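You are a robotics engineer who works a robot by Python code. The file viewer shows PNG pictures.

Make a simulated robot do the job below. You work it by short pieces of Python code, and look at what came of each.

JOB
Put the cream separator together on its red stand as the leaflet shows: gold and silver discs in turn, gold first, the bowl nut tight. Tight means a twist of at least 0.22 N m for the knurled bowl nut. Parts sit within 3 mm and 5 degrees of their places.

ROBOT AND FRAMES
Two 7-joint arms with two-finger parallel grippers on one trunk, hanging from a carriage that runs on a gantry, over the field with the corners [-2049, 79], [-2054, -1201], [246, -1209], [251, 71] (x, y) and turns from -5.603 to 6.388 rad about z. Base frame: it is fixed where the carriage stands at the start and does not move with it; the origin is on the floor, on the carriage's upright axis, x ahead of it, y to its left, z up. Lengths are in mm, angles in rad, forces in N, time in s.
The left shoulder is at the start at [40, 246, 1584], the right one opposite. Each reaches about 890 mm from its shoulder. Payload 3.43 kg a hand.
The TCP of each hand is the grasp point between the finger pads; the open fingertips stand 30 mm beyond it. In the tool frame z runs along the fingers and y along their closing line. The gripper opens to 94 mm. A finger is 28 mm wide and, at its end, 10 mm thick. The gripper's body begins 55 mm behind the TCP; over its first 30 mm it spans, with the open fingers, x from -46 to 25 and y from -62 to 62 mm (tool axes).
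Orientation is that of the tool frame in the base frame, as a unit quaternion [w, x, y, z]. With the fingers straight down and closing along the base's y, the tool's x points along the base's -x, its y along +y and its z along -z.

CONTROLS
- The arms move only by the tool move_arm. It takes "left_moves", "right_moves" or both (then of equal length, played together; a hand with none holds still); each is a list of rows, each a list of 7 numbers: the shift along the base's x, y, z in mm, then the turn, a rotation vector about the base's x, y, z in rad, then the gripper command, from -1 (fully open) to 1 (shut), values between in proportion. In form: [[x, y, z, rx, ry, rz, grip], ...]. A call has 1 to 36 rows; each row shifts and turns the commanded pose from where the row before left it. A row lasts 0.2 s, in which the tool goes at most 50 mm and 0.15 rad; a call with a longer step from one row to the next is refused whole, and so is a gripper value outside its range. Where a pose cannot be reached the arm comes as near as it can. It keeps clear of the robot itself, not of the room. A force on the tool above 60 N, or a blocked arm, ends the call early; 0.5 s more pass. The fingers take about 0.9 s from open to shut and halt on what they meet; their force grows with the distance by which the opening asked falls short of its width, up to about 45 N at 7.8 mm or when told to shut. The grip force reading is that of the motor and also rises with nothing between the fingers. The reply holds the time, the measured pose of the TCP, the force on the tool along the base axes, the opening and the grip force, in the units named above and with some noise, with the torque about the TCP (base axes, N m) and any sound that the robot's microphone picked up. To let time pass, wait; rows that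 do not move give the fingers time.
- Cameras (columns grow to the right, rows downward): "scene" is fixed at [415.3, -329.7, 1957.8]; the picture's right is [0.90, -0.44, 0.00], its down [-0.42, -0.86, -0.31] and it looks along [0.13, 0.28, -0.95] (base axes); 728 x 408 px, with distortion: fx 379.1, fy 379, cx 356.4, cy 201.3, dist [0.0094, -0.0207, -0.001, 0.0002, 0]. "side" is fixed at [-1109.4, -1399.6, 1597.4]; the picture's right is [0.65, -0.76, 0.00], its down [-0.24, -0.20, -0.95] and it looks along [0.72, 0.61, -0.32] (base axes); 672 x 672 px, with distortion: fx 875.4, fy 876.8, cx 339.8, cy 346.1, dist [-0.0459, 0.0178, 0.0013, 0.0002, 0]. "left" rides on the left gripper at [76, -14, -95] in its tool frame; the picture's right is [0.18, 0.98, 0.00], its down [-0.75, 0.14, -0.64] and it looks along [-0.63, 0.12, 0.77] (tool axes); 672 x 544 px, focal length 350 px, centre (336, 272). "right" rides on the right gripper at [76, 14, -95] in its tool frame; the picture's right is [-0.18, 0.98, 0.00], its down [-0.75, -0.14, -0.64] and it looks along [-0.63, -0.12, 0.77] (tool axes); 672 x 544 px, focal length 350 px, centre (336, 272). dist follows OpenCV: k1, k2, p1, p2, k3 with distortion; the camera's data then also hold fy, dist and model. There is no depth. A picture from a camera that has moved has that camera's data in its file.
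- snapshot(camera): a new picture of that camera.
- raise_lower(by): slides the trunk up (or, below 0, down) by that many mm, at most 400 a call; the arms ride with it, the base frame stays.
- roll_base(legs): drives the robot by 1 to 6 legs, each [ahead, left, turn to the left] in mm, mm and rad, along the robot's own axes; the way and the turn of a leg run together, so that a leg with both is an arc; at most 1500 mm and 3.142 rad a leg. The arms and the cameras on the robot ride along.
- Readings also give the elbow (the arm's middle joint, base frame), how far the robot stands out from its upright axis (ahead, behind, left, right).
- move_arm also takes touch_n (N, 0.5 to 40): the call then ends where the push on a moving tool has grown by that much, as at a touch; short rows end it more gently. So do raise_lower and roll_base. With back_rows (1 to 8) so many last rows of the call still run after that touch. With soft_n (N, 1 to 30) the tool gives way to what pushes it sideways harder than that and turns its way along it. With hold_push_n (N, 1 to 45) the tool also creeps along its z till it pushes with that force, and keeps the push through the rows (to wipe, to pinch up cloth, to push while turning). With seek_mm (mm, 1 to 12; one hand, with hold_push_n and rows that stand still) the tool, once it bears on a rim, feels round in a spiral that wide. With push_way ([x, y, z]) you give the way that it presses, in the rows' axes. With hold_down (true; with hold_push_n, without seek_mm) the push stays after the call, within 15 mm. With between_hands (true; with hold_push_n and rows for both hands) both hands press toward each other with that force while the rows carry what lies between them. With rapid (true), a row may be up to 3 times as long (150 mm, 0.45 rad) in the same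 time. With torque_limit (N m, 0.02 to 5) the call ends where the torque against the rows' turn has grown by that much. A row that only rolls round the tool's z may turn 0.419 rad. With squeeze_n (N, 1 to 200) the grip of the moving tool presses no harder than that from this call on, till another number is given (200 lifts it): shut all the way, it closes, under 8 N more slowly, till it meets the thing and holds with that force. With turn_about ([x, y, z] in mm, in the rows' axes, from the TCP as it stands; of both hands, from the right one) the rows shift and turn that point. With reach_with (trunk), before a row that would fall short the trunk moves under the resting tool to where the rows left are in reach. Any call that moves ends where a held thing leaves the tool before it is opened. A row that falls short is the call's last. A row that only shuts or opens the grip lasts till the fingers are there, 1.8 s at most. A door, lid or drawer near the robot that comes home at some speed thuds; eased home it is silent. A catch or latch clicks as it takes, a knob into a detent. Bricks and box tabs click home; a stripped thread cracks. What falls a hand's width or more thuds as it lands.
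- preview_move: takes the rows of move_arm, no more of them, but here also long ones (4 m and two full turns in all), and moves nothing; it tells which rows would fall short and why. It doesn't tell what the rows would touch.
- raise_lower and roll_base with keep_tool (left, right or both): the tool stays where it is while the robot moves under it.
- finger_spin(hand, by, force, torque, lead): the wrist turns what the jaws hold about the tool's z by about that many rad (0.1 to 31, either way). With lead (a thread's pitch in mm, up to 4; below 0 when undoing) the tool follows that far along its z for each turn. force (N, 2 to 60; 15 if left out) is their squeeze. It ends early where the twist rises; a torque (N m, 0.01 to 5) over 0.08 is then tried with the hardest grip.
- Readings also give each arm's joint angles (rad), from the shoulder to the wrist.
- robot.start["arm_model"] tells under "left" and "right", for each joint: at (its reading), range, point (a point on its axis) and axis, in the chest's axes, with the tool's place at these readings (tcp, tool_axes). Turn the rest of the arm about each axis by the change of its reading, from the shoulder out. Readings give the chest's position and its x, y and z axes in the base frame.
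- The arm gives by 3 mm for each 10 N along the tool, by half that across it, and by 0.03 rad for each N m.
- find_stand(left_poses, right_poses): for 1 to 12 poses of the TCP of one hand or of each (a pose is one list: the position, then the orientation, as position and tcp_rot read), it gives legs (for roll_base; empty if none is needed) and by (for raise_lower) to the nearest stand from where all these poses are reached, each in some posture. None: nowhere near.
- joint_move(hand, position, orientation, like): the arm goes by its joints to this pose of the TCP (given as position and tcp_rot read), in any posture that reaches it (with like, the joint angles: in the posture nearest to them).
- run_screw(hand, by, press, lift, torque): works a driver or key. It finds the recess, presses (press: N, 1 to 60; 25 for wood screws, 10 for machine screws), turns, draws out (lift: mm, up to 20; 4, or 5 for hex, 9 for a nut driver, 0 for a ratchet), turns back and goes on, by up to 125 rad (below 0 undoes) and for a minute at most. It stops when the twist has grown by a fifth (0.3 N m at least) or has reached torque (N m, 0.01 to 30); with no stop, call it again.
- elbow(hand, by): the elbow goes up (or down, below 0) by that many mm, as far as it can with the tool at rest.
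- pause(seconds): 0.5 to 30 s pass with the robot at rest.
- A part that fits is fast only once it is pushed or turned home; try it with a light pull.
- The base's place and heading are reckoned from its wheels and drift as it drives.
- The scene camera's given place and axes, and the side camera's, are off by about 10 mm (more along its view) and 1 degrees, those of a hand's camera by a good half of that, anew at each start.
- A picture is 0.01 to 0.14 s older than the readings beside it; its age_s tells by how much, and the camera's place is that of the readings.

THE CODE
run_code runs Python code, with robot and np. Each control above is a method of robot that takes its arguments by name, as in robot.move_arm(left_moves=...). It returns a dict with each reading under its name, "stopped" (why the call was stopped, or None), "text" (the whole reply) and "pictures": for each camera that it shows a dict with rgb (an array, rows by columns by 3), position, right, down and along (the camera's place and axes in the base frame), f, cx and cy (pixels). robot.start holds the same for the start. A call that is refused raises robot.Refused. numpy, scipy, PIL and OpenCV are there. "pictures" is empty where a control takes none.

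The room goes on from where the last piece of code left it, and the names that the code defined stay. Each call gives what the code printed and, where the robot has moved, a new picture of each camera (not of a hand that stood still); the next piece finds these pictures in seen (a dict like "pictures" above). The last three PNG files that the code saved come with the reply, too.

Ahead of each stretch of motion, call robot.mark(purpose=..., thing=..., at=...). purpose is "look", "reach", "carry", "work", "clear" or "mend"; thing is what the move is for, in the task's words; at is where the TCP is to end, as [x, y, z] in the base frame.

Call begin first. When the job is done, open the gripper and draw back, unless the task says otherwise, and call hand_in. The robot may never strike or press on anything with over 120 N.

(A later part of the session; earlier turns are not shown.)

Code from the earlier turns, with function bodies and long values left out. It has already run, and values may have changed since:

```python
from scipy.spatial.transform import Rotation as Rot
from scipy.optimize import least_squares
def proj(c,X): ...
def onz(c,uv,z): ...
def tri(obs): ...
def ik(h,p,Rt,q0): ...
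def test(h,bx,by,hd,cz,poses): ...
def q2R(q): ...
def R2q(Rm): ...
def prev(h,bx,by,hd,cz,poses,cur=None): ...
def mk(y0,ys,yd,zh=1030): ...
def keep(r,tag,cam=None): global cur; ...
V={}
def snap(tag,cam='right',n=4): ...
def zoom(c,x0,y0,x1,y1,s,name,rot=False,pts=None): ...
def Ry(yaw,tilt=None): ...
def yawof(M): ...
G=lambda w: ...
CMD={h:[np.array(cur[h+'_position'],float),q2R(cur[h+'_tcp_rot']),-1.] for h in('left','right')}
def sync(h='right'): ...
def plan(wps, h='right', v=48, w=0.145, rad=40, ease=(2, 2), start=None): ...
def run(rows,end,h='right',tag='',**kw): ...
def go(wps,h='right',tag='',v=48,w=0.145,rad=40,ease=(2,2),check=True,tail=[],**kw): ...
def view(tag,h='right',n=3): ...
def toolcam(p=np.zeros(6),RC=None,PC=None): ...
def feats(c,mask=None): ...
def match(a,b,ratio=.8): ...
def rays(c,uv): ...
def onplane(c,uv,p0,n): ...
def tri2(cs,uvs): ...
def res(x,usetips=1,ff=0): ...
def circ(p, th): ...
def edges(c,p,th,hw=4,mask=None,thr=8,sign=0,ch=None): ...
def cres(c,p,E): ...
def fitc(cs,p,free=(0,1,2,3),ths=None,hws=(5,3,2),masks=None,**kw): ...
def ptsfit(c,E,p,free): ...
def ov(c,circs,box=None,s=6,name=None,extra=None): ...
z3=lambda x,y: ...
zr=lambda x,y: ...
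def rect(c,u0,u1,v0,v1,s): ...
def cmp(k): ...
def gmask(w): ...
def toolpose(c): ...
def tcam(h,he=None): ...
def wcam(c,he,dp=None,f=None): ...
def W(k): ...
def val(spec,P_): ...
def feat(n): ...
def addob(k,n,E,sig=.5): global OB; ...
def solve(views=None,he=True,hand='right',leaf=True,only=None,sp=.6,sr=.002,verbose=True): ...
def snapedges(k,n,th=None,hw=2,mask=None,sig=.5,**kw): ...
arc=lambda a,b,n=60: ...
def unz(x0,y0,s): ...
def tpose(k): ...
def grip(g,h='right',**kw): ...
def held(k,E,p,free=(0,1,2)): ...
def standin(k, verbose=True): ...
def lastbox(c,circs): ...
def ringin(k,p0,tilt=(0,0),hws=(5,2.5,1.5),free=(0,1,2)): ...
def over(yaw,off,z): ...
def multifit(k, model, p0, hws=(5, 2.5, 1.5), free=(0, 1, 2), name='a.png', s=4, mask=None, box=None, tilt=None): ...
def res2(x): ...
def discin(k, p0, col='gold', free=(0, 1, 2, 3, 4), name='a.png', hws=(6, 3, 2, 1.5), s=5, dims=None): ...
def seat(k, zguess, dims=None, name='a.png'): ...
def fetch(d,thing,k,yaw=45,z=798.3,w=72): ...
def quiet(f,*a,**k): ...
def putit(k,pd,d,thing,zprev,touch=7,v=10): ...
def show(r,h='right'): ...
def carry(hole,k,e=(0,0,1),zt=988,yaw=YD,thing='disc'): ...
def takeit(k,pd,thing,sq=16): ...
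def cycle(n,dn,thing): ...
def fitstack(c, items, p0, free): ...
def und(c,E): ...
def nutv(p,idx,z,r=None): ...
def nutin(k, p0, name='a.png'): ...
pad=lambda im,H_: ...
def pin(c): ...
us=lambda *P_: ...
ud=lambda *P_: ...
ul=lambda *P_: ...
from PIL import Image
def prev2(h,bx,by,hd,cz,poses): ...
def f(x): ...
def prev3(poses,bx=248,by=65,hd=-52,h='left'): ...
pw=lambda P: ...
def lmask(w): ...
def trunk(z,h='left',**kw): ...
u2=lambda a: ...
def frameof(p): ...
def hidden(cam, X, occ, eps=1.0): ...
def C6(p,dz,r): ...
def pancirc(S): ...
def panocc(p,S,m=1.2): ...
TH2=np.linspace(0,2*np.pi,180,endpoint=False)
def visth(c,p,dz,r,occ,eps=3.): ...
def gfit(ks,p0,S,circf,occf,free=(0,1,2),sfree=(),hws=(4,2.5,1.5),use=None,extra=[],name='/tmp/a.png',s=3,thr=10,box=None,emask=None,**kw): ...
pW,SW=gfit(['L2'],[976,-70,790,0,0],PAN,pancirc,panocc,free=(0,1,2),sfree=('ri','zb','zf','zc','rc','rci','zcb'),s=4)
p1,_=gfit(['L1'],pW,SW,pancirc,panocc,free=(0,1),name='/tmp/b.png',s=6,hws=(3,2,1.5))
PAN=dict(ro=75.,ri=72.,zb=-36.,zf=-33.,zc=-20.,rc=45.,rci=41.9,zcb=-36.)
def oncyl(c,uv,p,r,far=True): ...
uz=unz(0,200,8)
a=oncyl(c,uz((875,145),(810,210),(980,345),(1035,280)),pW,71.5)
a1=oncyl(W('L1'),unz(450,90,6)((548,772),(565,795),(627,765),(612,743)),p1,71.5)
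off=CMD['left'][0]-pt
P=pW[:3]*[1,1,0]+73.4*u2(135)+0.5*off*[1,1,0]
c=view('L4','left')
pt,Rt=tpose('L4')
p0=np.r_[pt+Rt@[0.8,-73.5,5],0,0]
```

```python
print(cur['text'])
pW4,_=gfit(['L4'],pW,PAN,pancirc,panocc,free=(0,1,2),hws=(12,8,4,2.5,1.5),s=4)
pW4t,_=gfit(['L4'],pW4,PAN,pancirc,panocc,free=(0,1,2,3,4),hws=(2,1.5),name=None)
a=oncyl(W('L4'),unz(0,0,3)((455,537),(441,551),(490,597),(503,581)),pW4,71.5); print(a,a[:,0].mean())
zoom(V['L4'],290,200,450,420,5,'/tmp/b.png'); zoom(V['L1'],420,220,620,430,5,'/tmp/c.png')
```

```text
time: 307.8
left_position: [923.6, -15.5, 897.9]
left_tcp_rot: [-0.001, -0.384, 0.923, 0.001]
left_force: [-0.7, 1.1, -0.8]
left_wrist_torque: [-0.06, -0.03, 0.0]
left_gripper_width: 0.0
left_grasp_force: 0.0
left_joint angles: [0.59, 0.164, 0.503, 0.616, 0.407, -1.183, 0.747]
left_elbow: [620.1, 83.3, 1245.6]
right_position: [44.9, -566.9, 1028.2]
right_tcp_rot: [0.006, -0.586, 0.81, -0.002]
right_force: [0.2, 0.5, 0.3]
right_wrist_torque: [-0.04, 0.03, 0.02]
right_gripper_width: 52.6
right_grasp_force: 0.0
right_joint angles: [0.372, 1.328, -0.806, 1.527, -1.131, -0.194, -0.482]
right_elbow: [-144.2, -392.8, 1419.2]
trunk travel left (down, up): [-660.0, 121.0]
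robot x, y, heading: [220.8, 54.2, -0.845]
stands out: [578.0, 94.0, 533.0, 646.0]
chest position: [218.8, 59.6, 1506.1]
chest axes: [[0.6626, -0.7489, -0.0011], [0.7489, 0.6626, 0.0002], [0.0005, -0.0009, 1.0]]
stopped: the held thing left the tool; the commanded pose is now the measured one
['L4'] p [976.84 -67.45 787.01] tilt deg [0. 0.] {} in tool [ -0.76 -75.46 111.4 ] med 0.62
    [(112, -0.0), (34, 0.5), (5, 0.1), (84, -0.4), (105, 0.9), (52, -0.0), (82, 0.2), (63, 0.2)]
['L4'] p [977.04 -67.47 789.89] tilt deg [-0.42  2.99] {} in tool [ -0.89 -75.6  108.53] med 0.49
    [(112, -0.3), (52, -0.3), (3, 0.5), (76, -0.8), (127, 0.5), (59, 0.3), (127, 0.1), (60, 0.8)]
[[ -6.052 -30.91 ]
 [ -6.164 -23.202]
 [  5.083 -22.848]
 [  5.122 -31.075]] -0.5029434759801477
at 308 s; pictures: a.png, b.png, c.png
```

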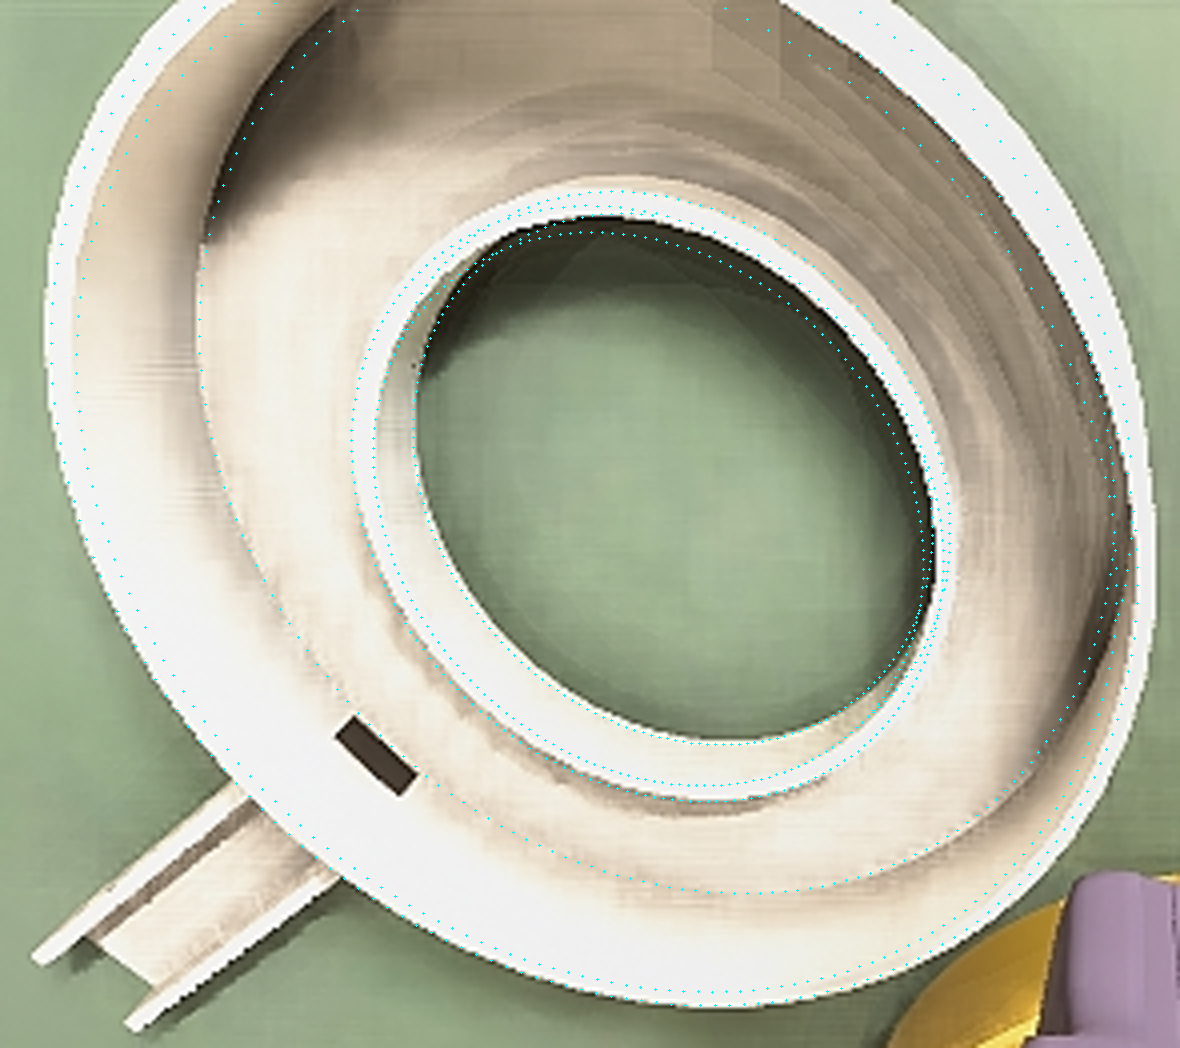

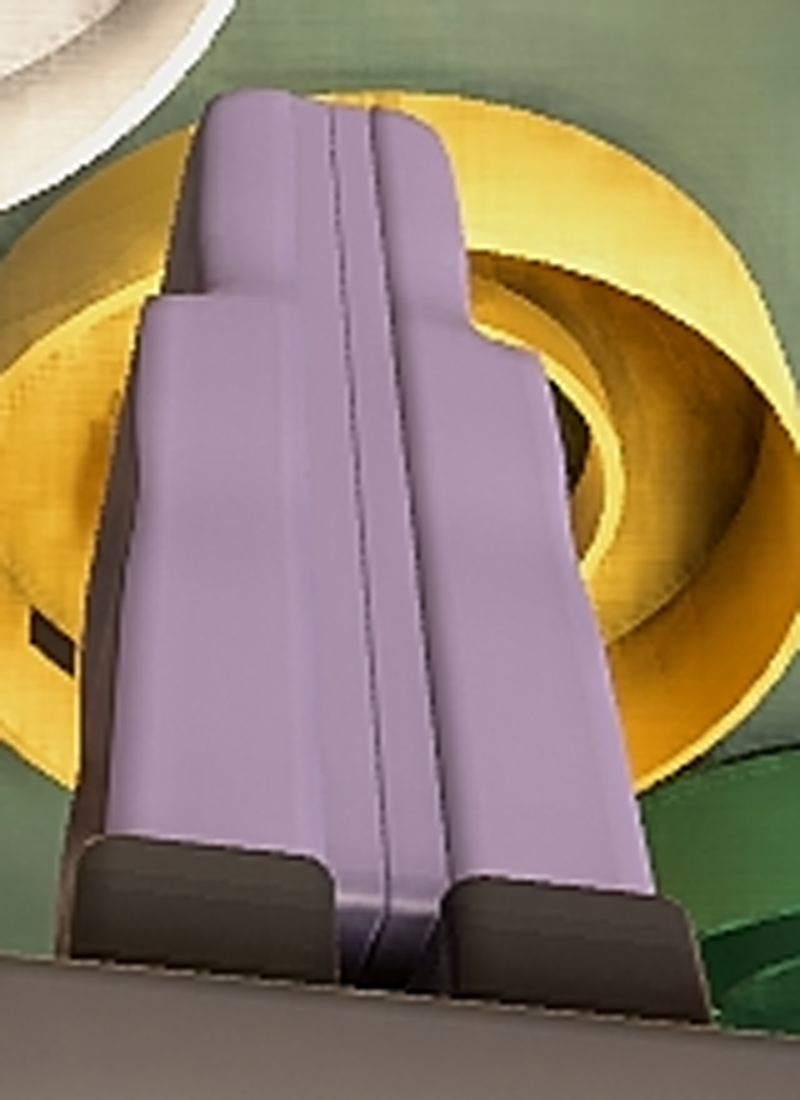

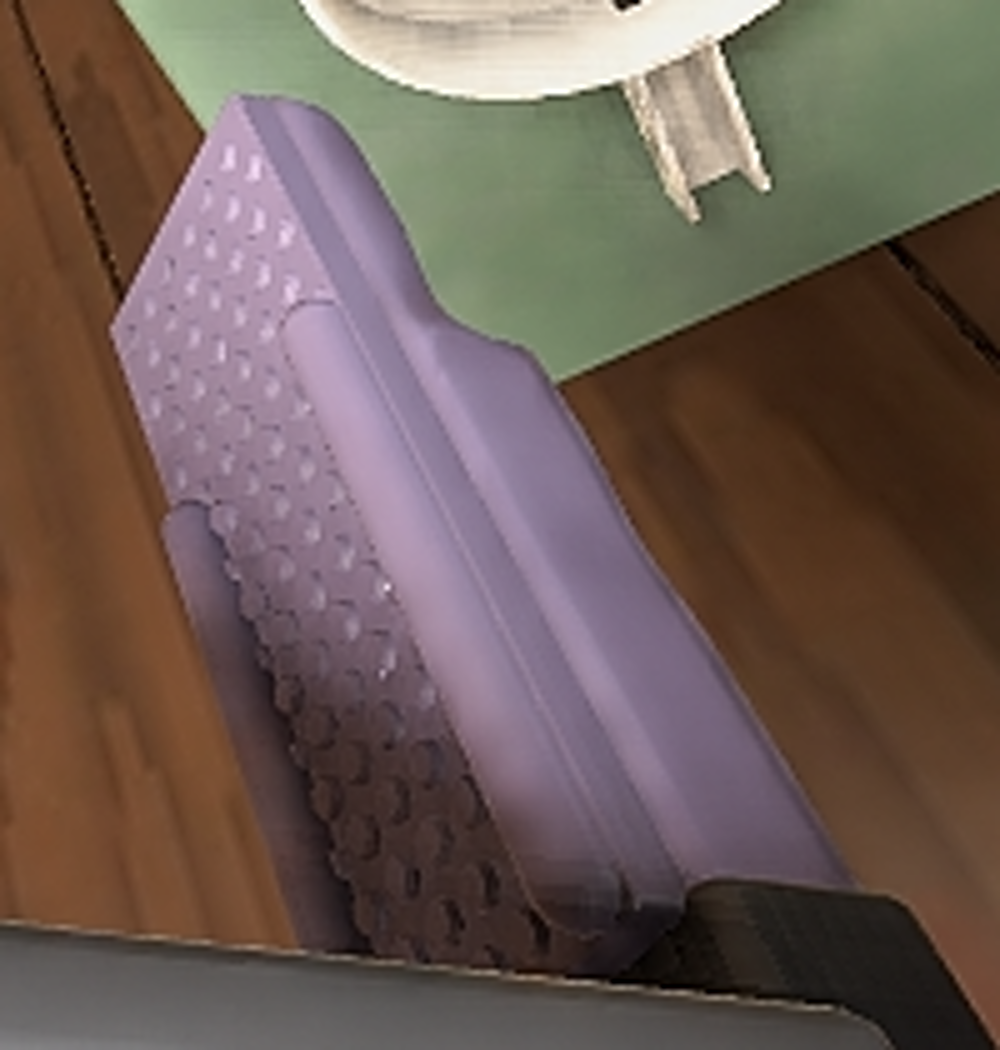

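```python
best=None
for dx in(-4,-2,0,2):
    for dy in(-3,0,3,6):
        import io,contextlib
        b=io.StringIO()
        with contextlib.redirect_stdout(b): p,_=gfit(['L4'],pW+[dx,dy,0,0,0],PAN,pancirc,panocc,free=(0,1,2),hws=(3,2,1.5),name=None)
        m=float(b.getvalue().split('med')[1].split()[0])
        if best is None or m<best[0]: best=(m,p)
pW4,_=gfit(['L4'],best[1],PAN,pancirc,panocc,free=(0,1,2),hws=(2,1.5),s=4)
a=oncyl(W('L4'),unz(0,0,3)((455,537),(441,551),(490,597),(503,581)),pW4,71.5); print(a,a[:,0].mean())
for cz in(1350,1330,1310): print(cz,prev3([((pW4[0],pW4[1],850),45,cz),((pW4[0],pW4[1],788),45,cz)],220.8,54.2,-48.4))
for yw in(-114,): print(prev3([((pW4[0],pW4[1],788),45,1320),((pW4[0],pW4[1],1010),45,1540),((830,-40,1025),-35,1540),((691,-15,1020),yw,1540),((691,-15,925),yw,1540)],220.8,54.2,-48.4))
```

```text
['L4'] p [973.32 -68.09 790.87] tilt deg [0. 0.] {} in tool [  2.18 -73.41 107.55] med 0.14
    [(125, -0.0), (81, -0.0), (29, -0.1), (94, -0.2), (165, -0.1), (128, 0.2), (117, 0.1), (76, 0.1)]
[[ -5.784 -29.975]
 [ -5.893 -22.426]
 [  5.117 -22.03 ]
 [  5.155 -30.086]] -0.35130082281961394
1350 left hand would fall short: row 2 (row 2: the arm is stretched; short by 5.0 mm and 0.0 rad; the last pose is in reach with the trunk moved by -150.0 mm; with reach_with the robot looks for a place from which the rows are in reach)
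1330 every row is in reach
1310 every row is in reach
every row is in reach
at 308 s; pictures: scene, side, a.png
```

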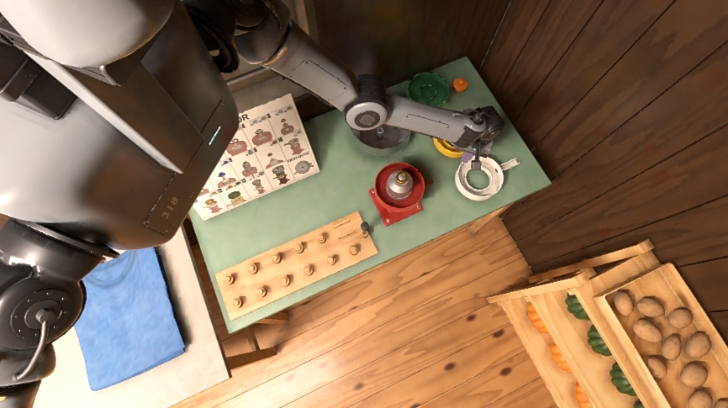

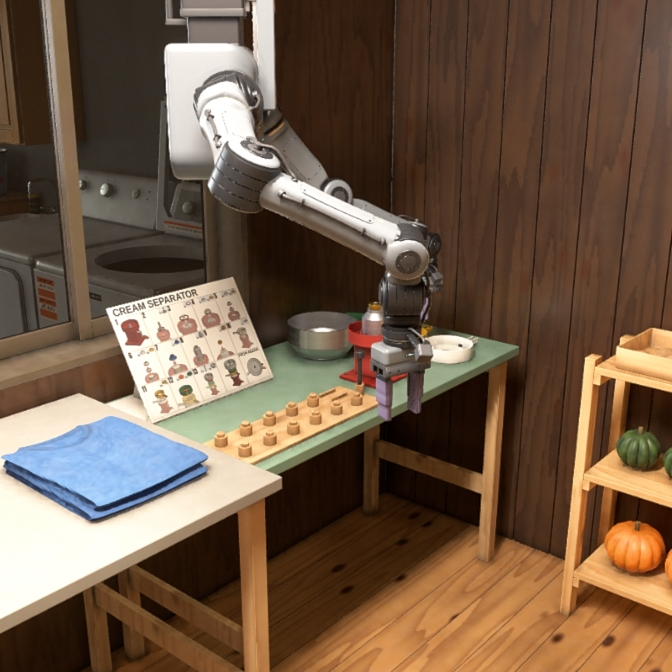

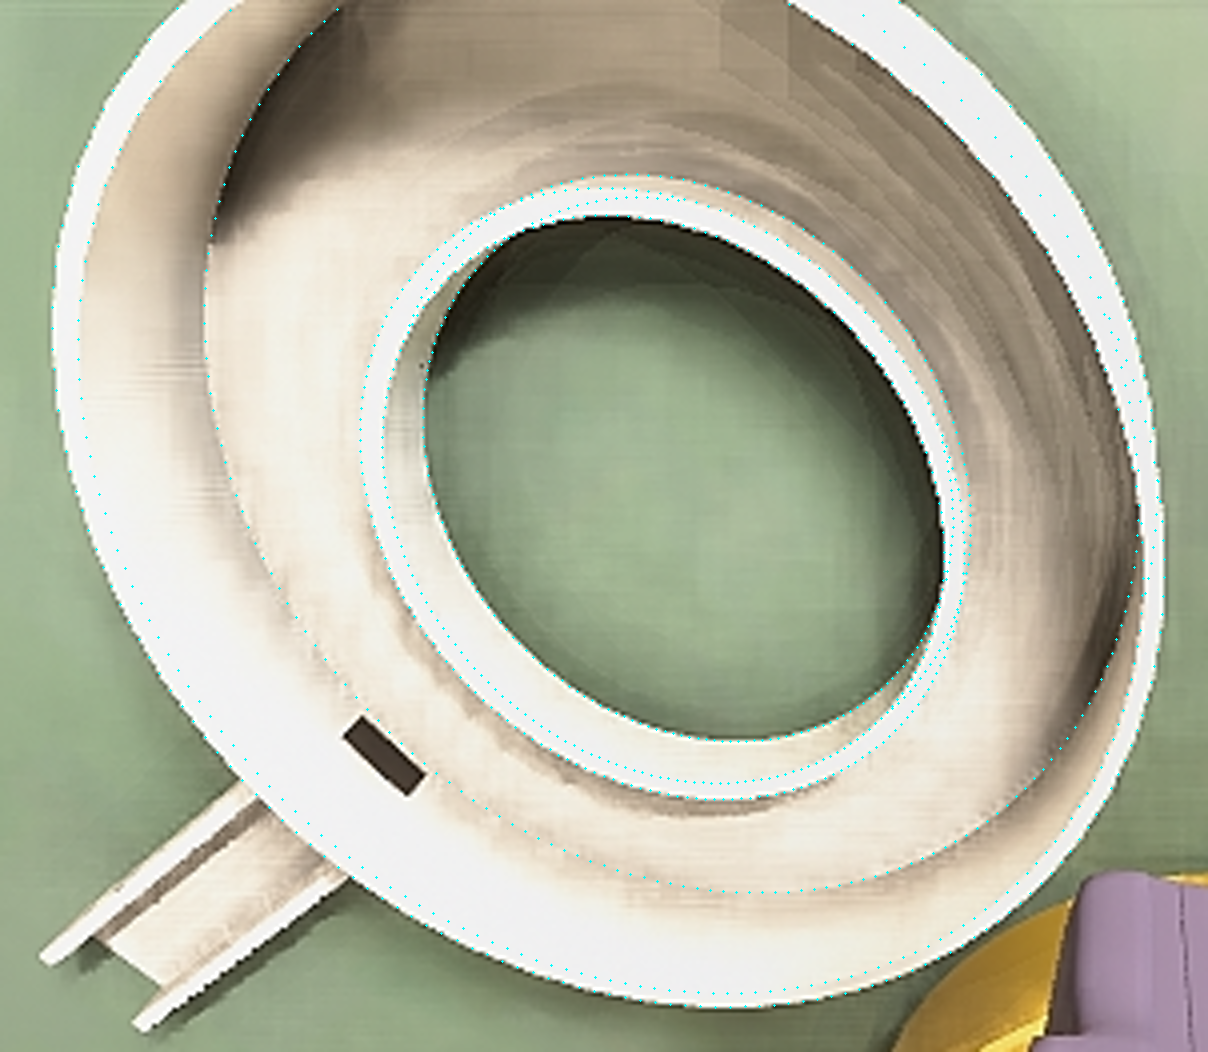

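```python
P=pW4[:3]*[1,1,0]
robot.mark(purpose='mend',thing='white spout',at=[P[0],P[1],791])
r=keep(robot.raise_lower(by=float(1320-cur['chest position'][2]),keep_tool='left'),'t'); show(r,'left'); print(r['left_elbow'])
sync('left'); sync('right')
go([(P+[-5,5,865],Ry(45),-1),(P+[0,0,812],Ry(45),-1)],'left',v=25,rad=25,ease=(2,3))
c=view('L5','left'); pW5,_=gfit(['L5'],pW4,PAN,pancirc,panocc,s=2,hws=(5,3,1.5)); cmp('L5'); print(cur['left_elbow'])
```

```text
t 311.3 stop None | p [924.7, -17.5, 899.3] yaw 44.9 z [-0.002, 0.004, -1.0] F [0.4, 0.5, 1.1] T [0.0, 0.0, -0.02] w 0.0 gf 0.1 chest z 1321.2
[611.4, 134.5, 1037.7]
t 313.2 stop None | p [971.5, -67.2, 810.6] yaw 45.0 z [-0.002, -0.001, -1.0] F [0.3, -0.8, -0.5] T [-0.01, 0.03, 0.01] w 93.8 gf 0.1 chest z 1321.2
['L5'] p [974.89 -68.07 791.12] tilt deg [0. 0.] {} in tool [-2.06 -1.62 20.33] med 0.16
    [(105, 0.0), (129, -0.1), (34, 0.3), (89, -0.2), (173, -0.1), (118, 0.1), (112, 0.1), (59, 0.2)]
L5 cam-pose [972.328 -68.36  811.454] cmd-cam [0.99  0.267 0.546] read-cam [-0.828  1.16  -0.854] rot cmd-cam [ 1.291 -1.795 -0.4  ] rot read-cam [0.526 0.053 0.092]
[657.4, 60.1, 1102.4]
at 313 s; pictures: scene, right, left, side, a.png
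```

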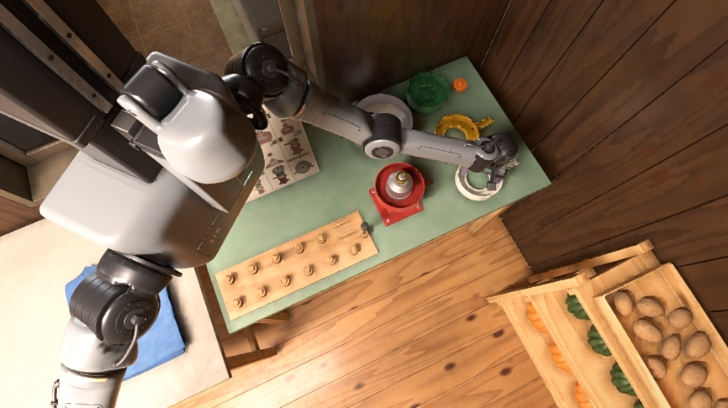

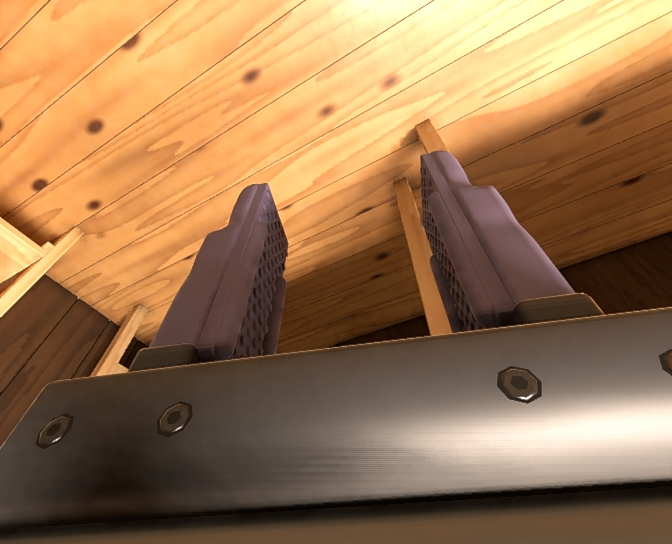

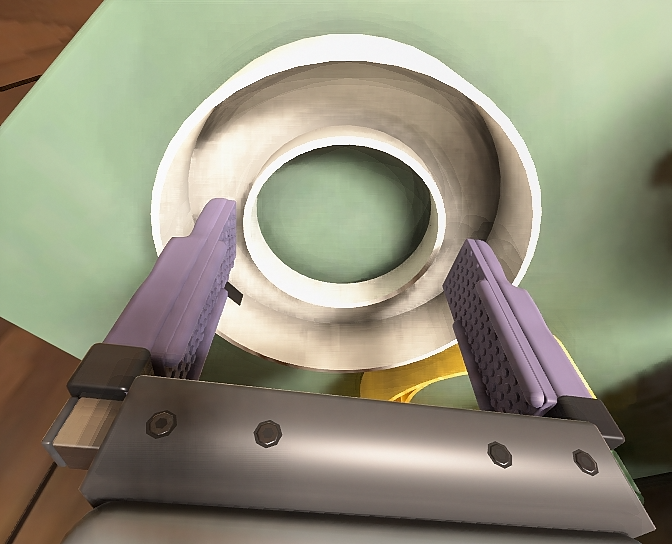

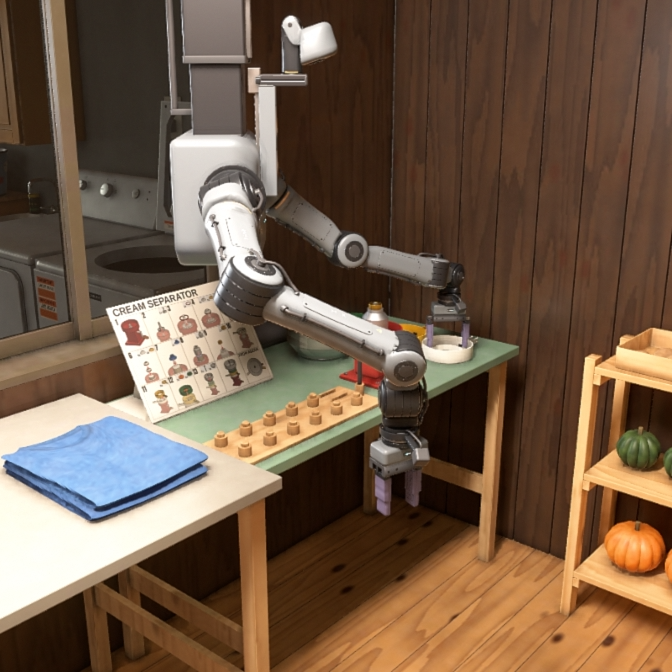

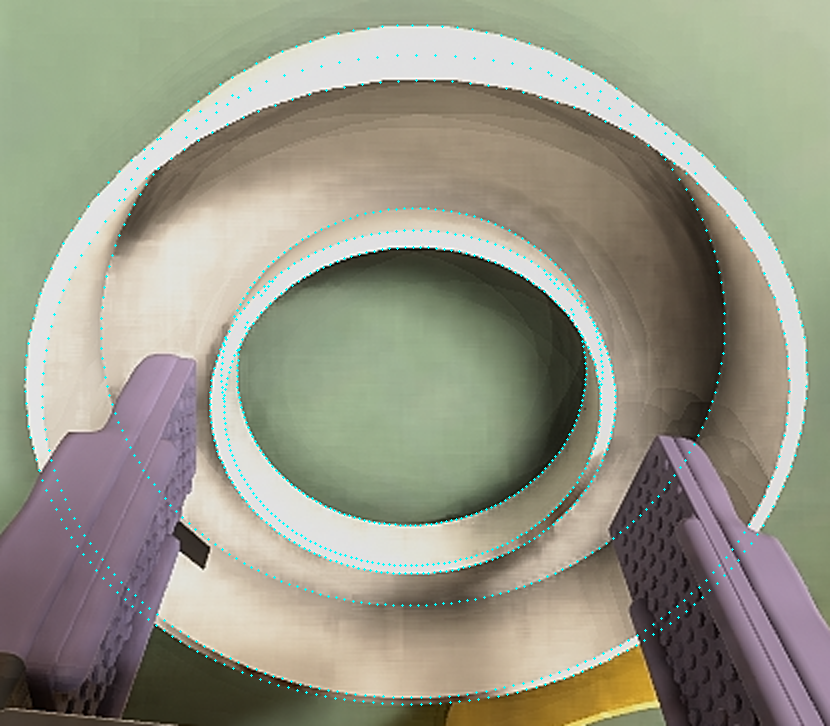

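```python
pt,Rt=tpose('L5'); d=Rt@np.array([-1.6,-1.4,0]); d[2]=0; P=CMD['left'][0]+d
go([(P+[0,0,-5],None,None),(P+[0,0,-19],None,None)],'left',v=6,ease=(0,1),rad=2,touch_n=4)
c=view('L6','left'); pW6,_=gfit(['L6'],pW5,PAN,pancirc,panocc,s=2,hws=(5,3,1.5))
```

```text
t 314.7 stop None | p [974.0, -69.1, 793.1] yaw 45.0 z [-0.001, -0.003, -1.0] F [-0.5, 0.0, 0.6] T [0.01, -0.03, 0.03] w 93.8 gf 0.0 chest z 1321.2
['L6'] p [974.36 -68.51 790.83] tilt deg [0. 0.] {} in tool [-0.93  0.11  2.8 ] med 0.15
    [(77, 0.1), (106, -0.2), (32, 0.2), (90, -0.2), (142, 0.0), (122, 0.1), (109, 0.1), (62, 0.2)]
at 315 s; pictures: scene, left, side, a.png
```

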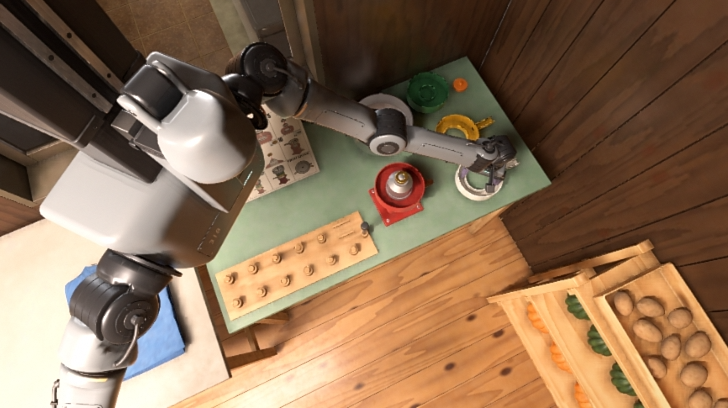

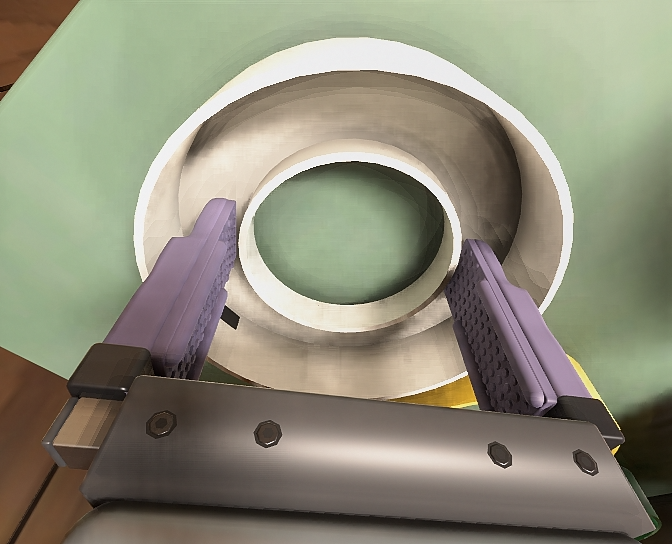

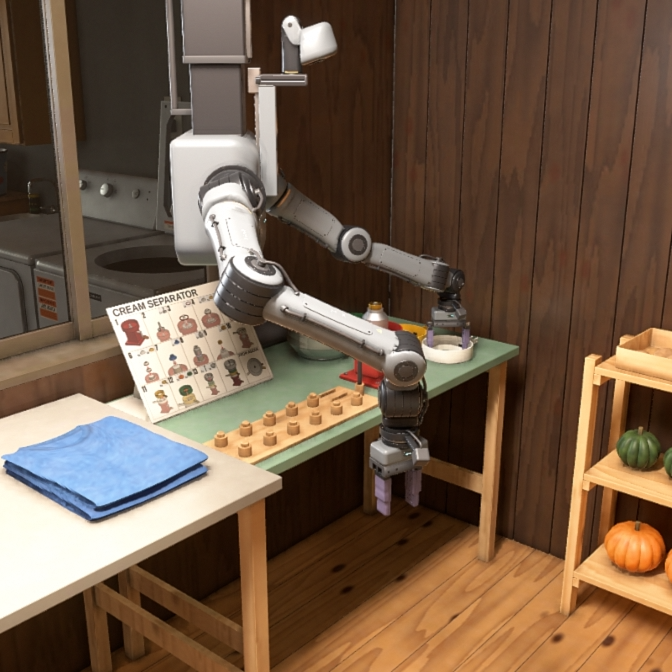

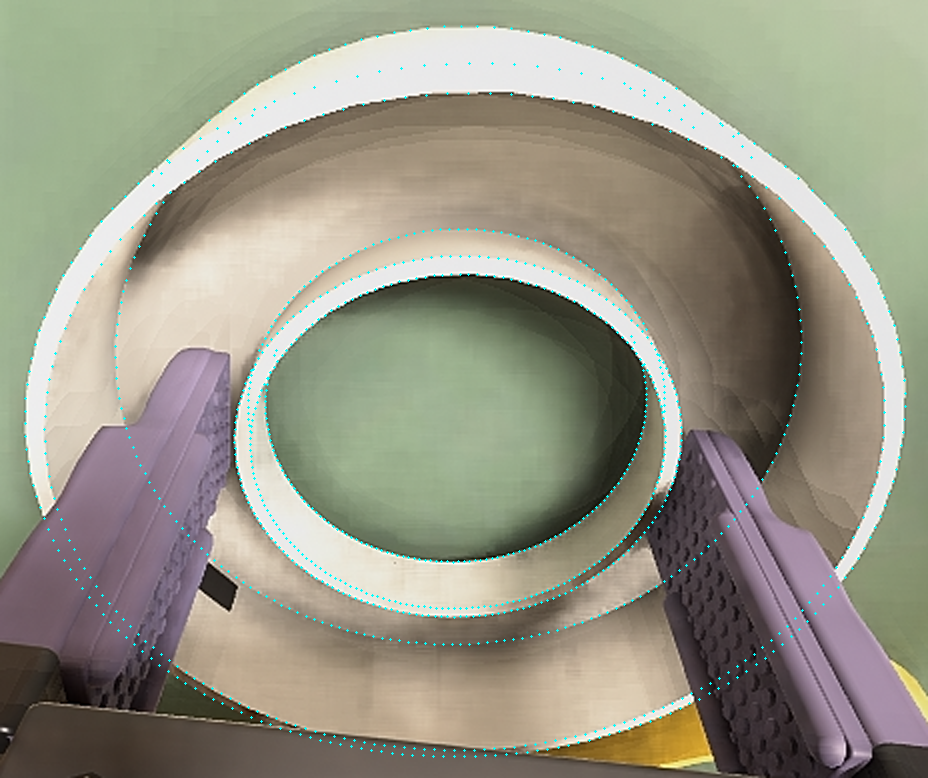

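```python
P=CMD['left'][0].copy()
go([(P+[0,0,-2.2],None,None)],'left',v=3,ease=(0,0),touch_n=4)
grip(1,'left',squeeze_n=26)
robot.mark(purpose='carry',thing='white spout',at=[691,-15,927])
P=CMD['left'][0].copy()
go([(P+[0,0,16],None,None)],'left',v=5,ease=(2,0))
c=view('L7','left'); pt,Rt=tpose('L7'); pW7,_=gfit(['L7'],np.r_[pt+Rt@[-0.9,0,1],0,0],PAN,pancirc,panocc,free=(0,1,2,3,4),s=2,hws=(5,3,1.5))
```

```text
t 315.2 stop None | p [974.5, -68.4, 790.7] yaw 45.0 z [-0.003, -0.003, -1.0] F [0.3, -0.2, 1.0] T [0.03, -0.01, 0.01] w 93.8 gf 0.0 chest z 1321.2
t 316.3 stop None | p [974.8, -68.5, 790.9] yaw 45.0 z [-0.001, -0.003, -1.0] F [-0.7, -0.7, -0.5] T [-0.05, 0.03, -0.01] w 86.7 gf 26.9 chest z 1321.2
t 317.7 stop None | p [974.3, -67.3, 806.1] yaw 45.0 z [-0.0, -0.004, -1.0] F [-0.9, 0.0, -0.3] T [0.01, 0.06, 0.01] w 86.7 gf 26.5 chest z 1321.2
['L7'] p [973.78 -67.53 805.11] tilt deg [0.07 0.01] {} in tool [-0.1   0.04  0.95] med 0.14
    [(75, 0.0), (102, -0.1), (31, 0.2), (93, -0.2), (125, 0.0), (100, 0.1), (111, 0.1), (57, 0.2)]
at 318 s; pictures: scene, left, side, a.png
```

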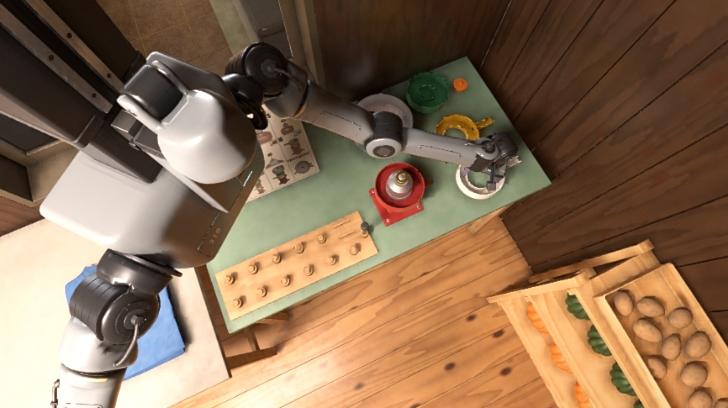

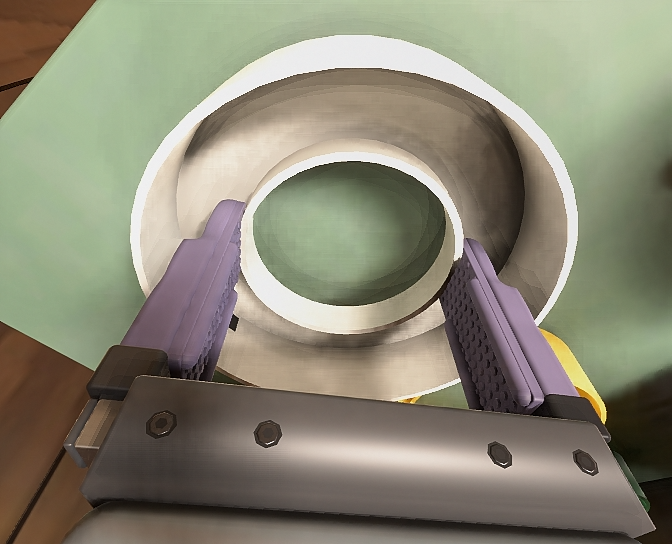

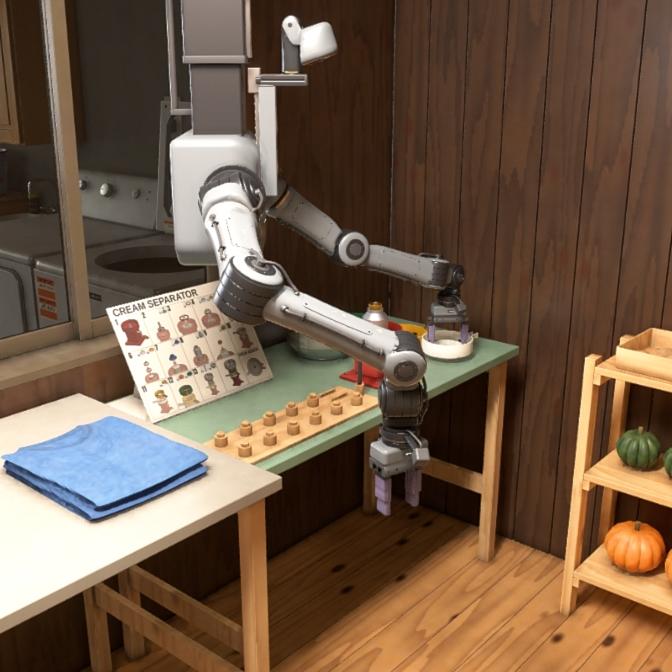

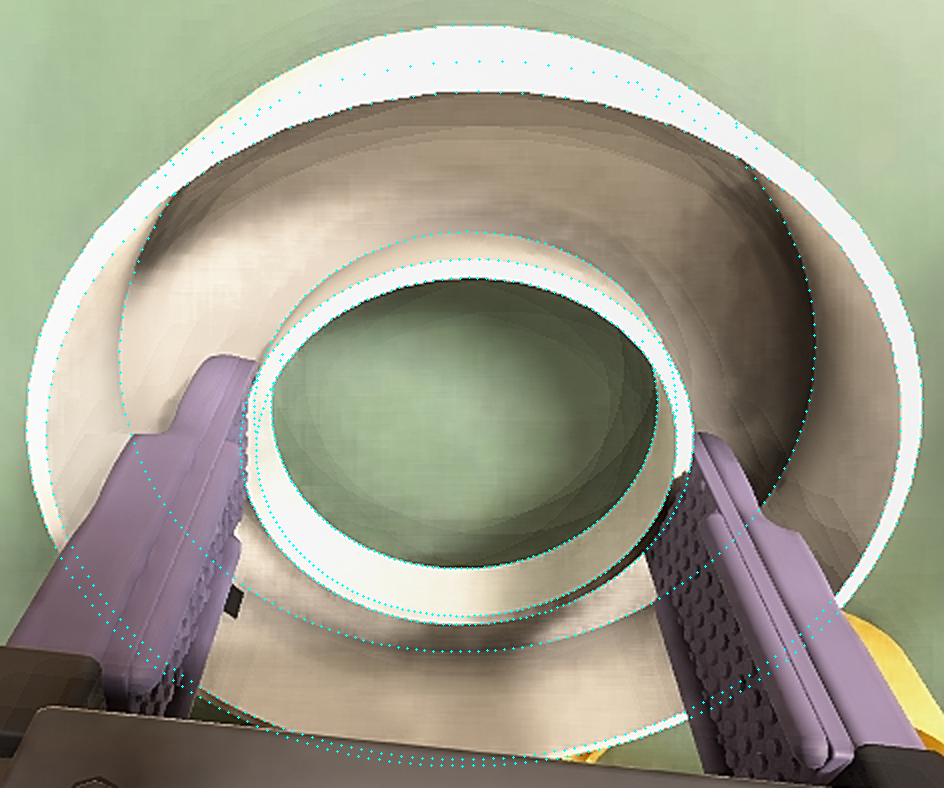

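```python
a=oncyl(W('L7'),[(238.3,318.3),(233.5,330.7)],pW7,71.5); print(a)
trunk(1548)
if not cur['stopped']:
    go([((830,-45,1030),Ry(-35),None),((691,-15,1022),Ry(-115),None),((691,-15,1012),Ry(-115),None)],'left',v=30,w=.13,rad=[60,6],ease=(3,3))
c=view('L8','left'); pt,Rt=tpose('L8'); pW8,_=gfit(['L8'],np.r_[pt+Rt@[-0.1,0,1],0,0],PAN,pancirc,panocc,free=(0,1,2,3,4),s=2,hws=(5,3,1.5)); print(cur['left_elbow'],cur['left_joint angles'])
```

```text
[[  4.725 -30.147]
 [  4.259 -21.485]]
t 320.3 stop the held thing left the tool; the commanded pose is now the measured one | p [973.3, -65.2, 965.2] yaw 45.2 z [0.001, -0.002, -1.0] F [-0.6, 0.1, 0.2] T [-0.04, -0.05, 0.0] w 59.2 gf 0.1 chest z 1476.5
   >> stopped: the held thing left the tool; the commanded pose is now the measured one
['L8'] p [973.65 -66.   964.64] tilt deg [0.33 0.04] {} in tool [-0.36  0.17  2.56] med 0.66
    [(6, 0.1), (7, 0.0), (11, 0.0), (8, -0.3), (22, 0.4), (25, 0.1), (13, -0.1), (11, -0.3)]
[658.6, 56.3, 1260.3] [0.775, 0.213, 0.356, 0.576, 0.464, -1.346, 0.778]
at 321 s; pictures: scene, right, left, side, a.png
```

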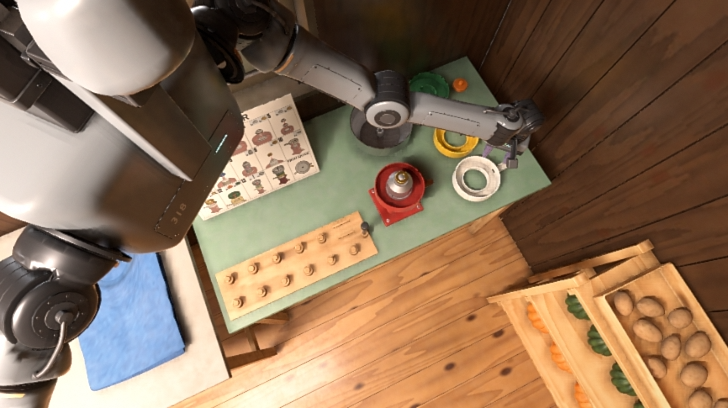

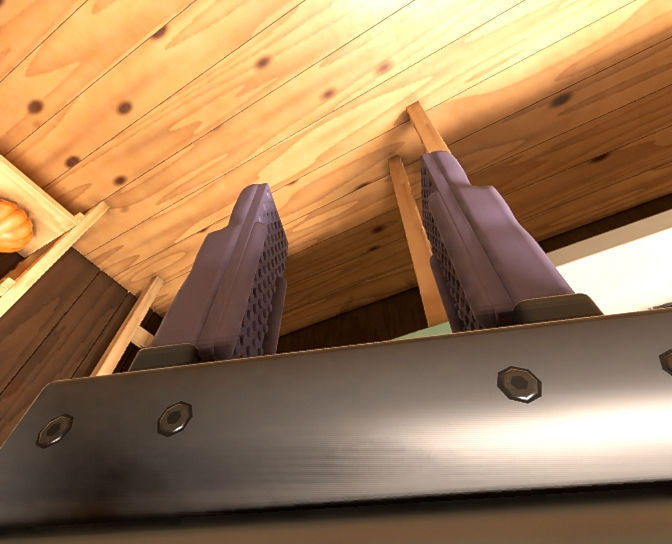

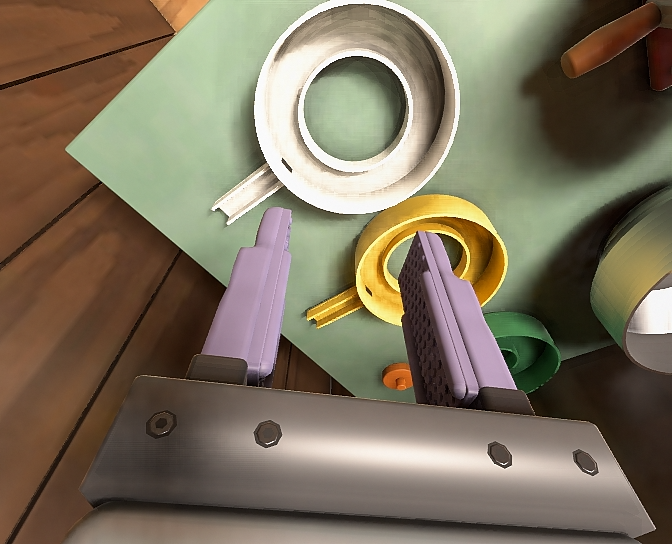

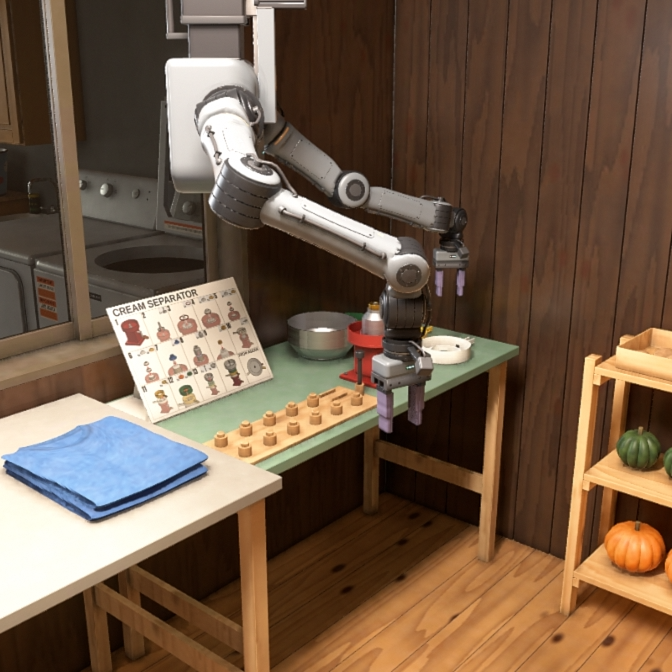

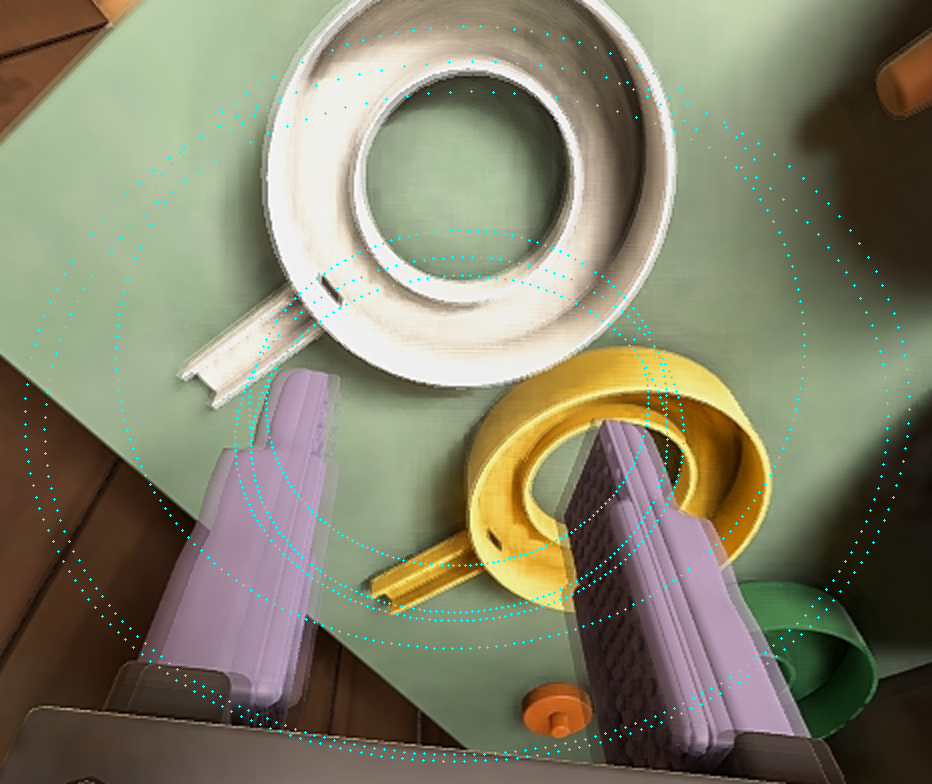

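```python
print(cur['text'])
for r in V['L8']['rs']: print({k:v for k,v in r.items() if k!='text'}, r['text'][:200])
for r in V['L7']['rs']: print(r['text'][:200])
r=robot.snapshot(camera='left'); print(r['text']); print({k:v for k,v in r['pictures']['left'].items() if k!='rgb'})
c=view('L9','left'); Image.fromarray(c['rgb']).save('/tmp/b.png')
def scan(k,p0,S,circf,occf,rng=(-6,-3,0,3,6),**kw):
    best=None
    for dx in rng:
        for dy in rng:
            b=io.StringIO()
            try:
                with contextlib.redirect_stdout(b): p,_=gfit([k],np.array(p0)+[dx,dy,0,0,0],S,circf,occf,free=(0,1),hws=(3,2,1.5),name=None,**kw)
            except Exception as e: continue
            m=float(b.getvalue().split('med')[1].split()[0])
            if best is None or m<best[0]: best=(m,p)
    return best[1]
pW9,_=gfit(['L9'],scan('L9',pW6,PAN,pancirc,panocc),PAN,pancirc,panocc,hws=(2,1.5),s=5)
```

```text
time: 320.3
left_position: [973.3, -65.2, 965.2]
left_tcp_rot: [0.0, -0.384, 0.923, -0.001]
left_force: [-0.6, 0.1, 0.2]
left_wrist_torque: [-0.04, -0.05, 0.0]
left_gripper_width: 59.2
left_grasp_force: 0.1
left_joint angles: [0.775, 0.213, 0.356, 0.576, 0.464, -1.346, 0.778]
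left_elbow: [658.6, 56.3, 1260.3]
right_position: [46.1, -566.3, 1004.4]
right_tcp_rot: [0.007, -0.586, 0.81, -0.001]
right_force: [0.5, 1.6, 0.5]
right_wrist_torque: [-0.04, -0.03, 0.02]
right_gripper_width: 52.6
right_grasp_force: 0.1
right_joint angles: [0.368, 1.337, -0.792, 1.539, -1.145, -0.192, -0.473]
right_elbow: [-145.3, -393.2, 1389.9]
trunk travel left (down, up): [-630.0, 151.0]
robot x, y, heading: [220.8, 54.2, -0.845]
stands out: [647.0, 94.0, 538.0, 645.0]
chest position: [218.1, 59.2, 1476.5]
chest axes: [[0.6626, -0.7489, -0.0013], [0.7489, 0.6626, 0.0003], [0.0006, -0.0012, 1.0]]
stopped: the held thing left the tool; the commanded pose is now the measured one
{'stopped': None, 'taken': ''} taken
{'stopped': None, 'taken': ''} taken
{'stopped': None, 'taken': ''} taken
taken
taken
taken
taken
{'position': array([ 930.9, -129.8, 1064.9]), 'right': array([-0.826,  0.563, -0.001]), 'down': array([0.432, 0.635, 0.641]), 'along': array([ 0.362,  0.529, -0.768]), 'f': 349.7, 'cx': 336.0, 'cy': 272.0, 'age_s': 0.042}
['L9'] p [967.41 -74.25 791.02] tilt deg [0. 0.] {} in tool [ 10.52  -1.05 176.49] med 0.64
    [(60, 0.2), (35, -0.2), (4, 0.3), (40, -0.1), (71, -0.1), (78, -0.0), (50, -0.1), (44, 0.2)]
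at 322 s; pictures: b.png, a.png
```

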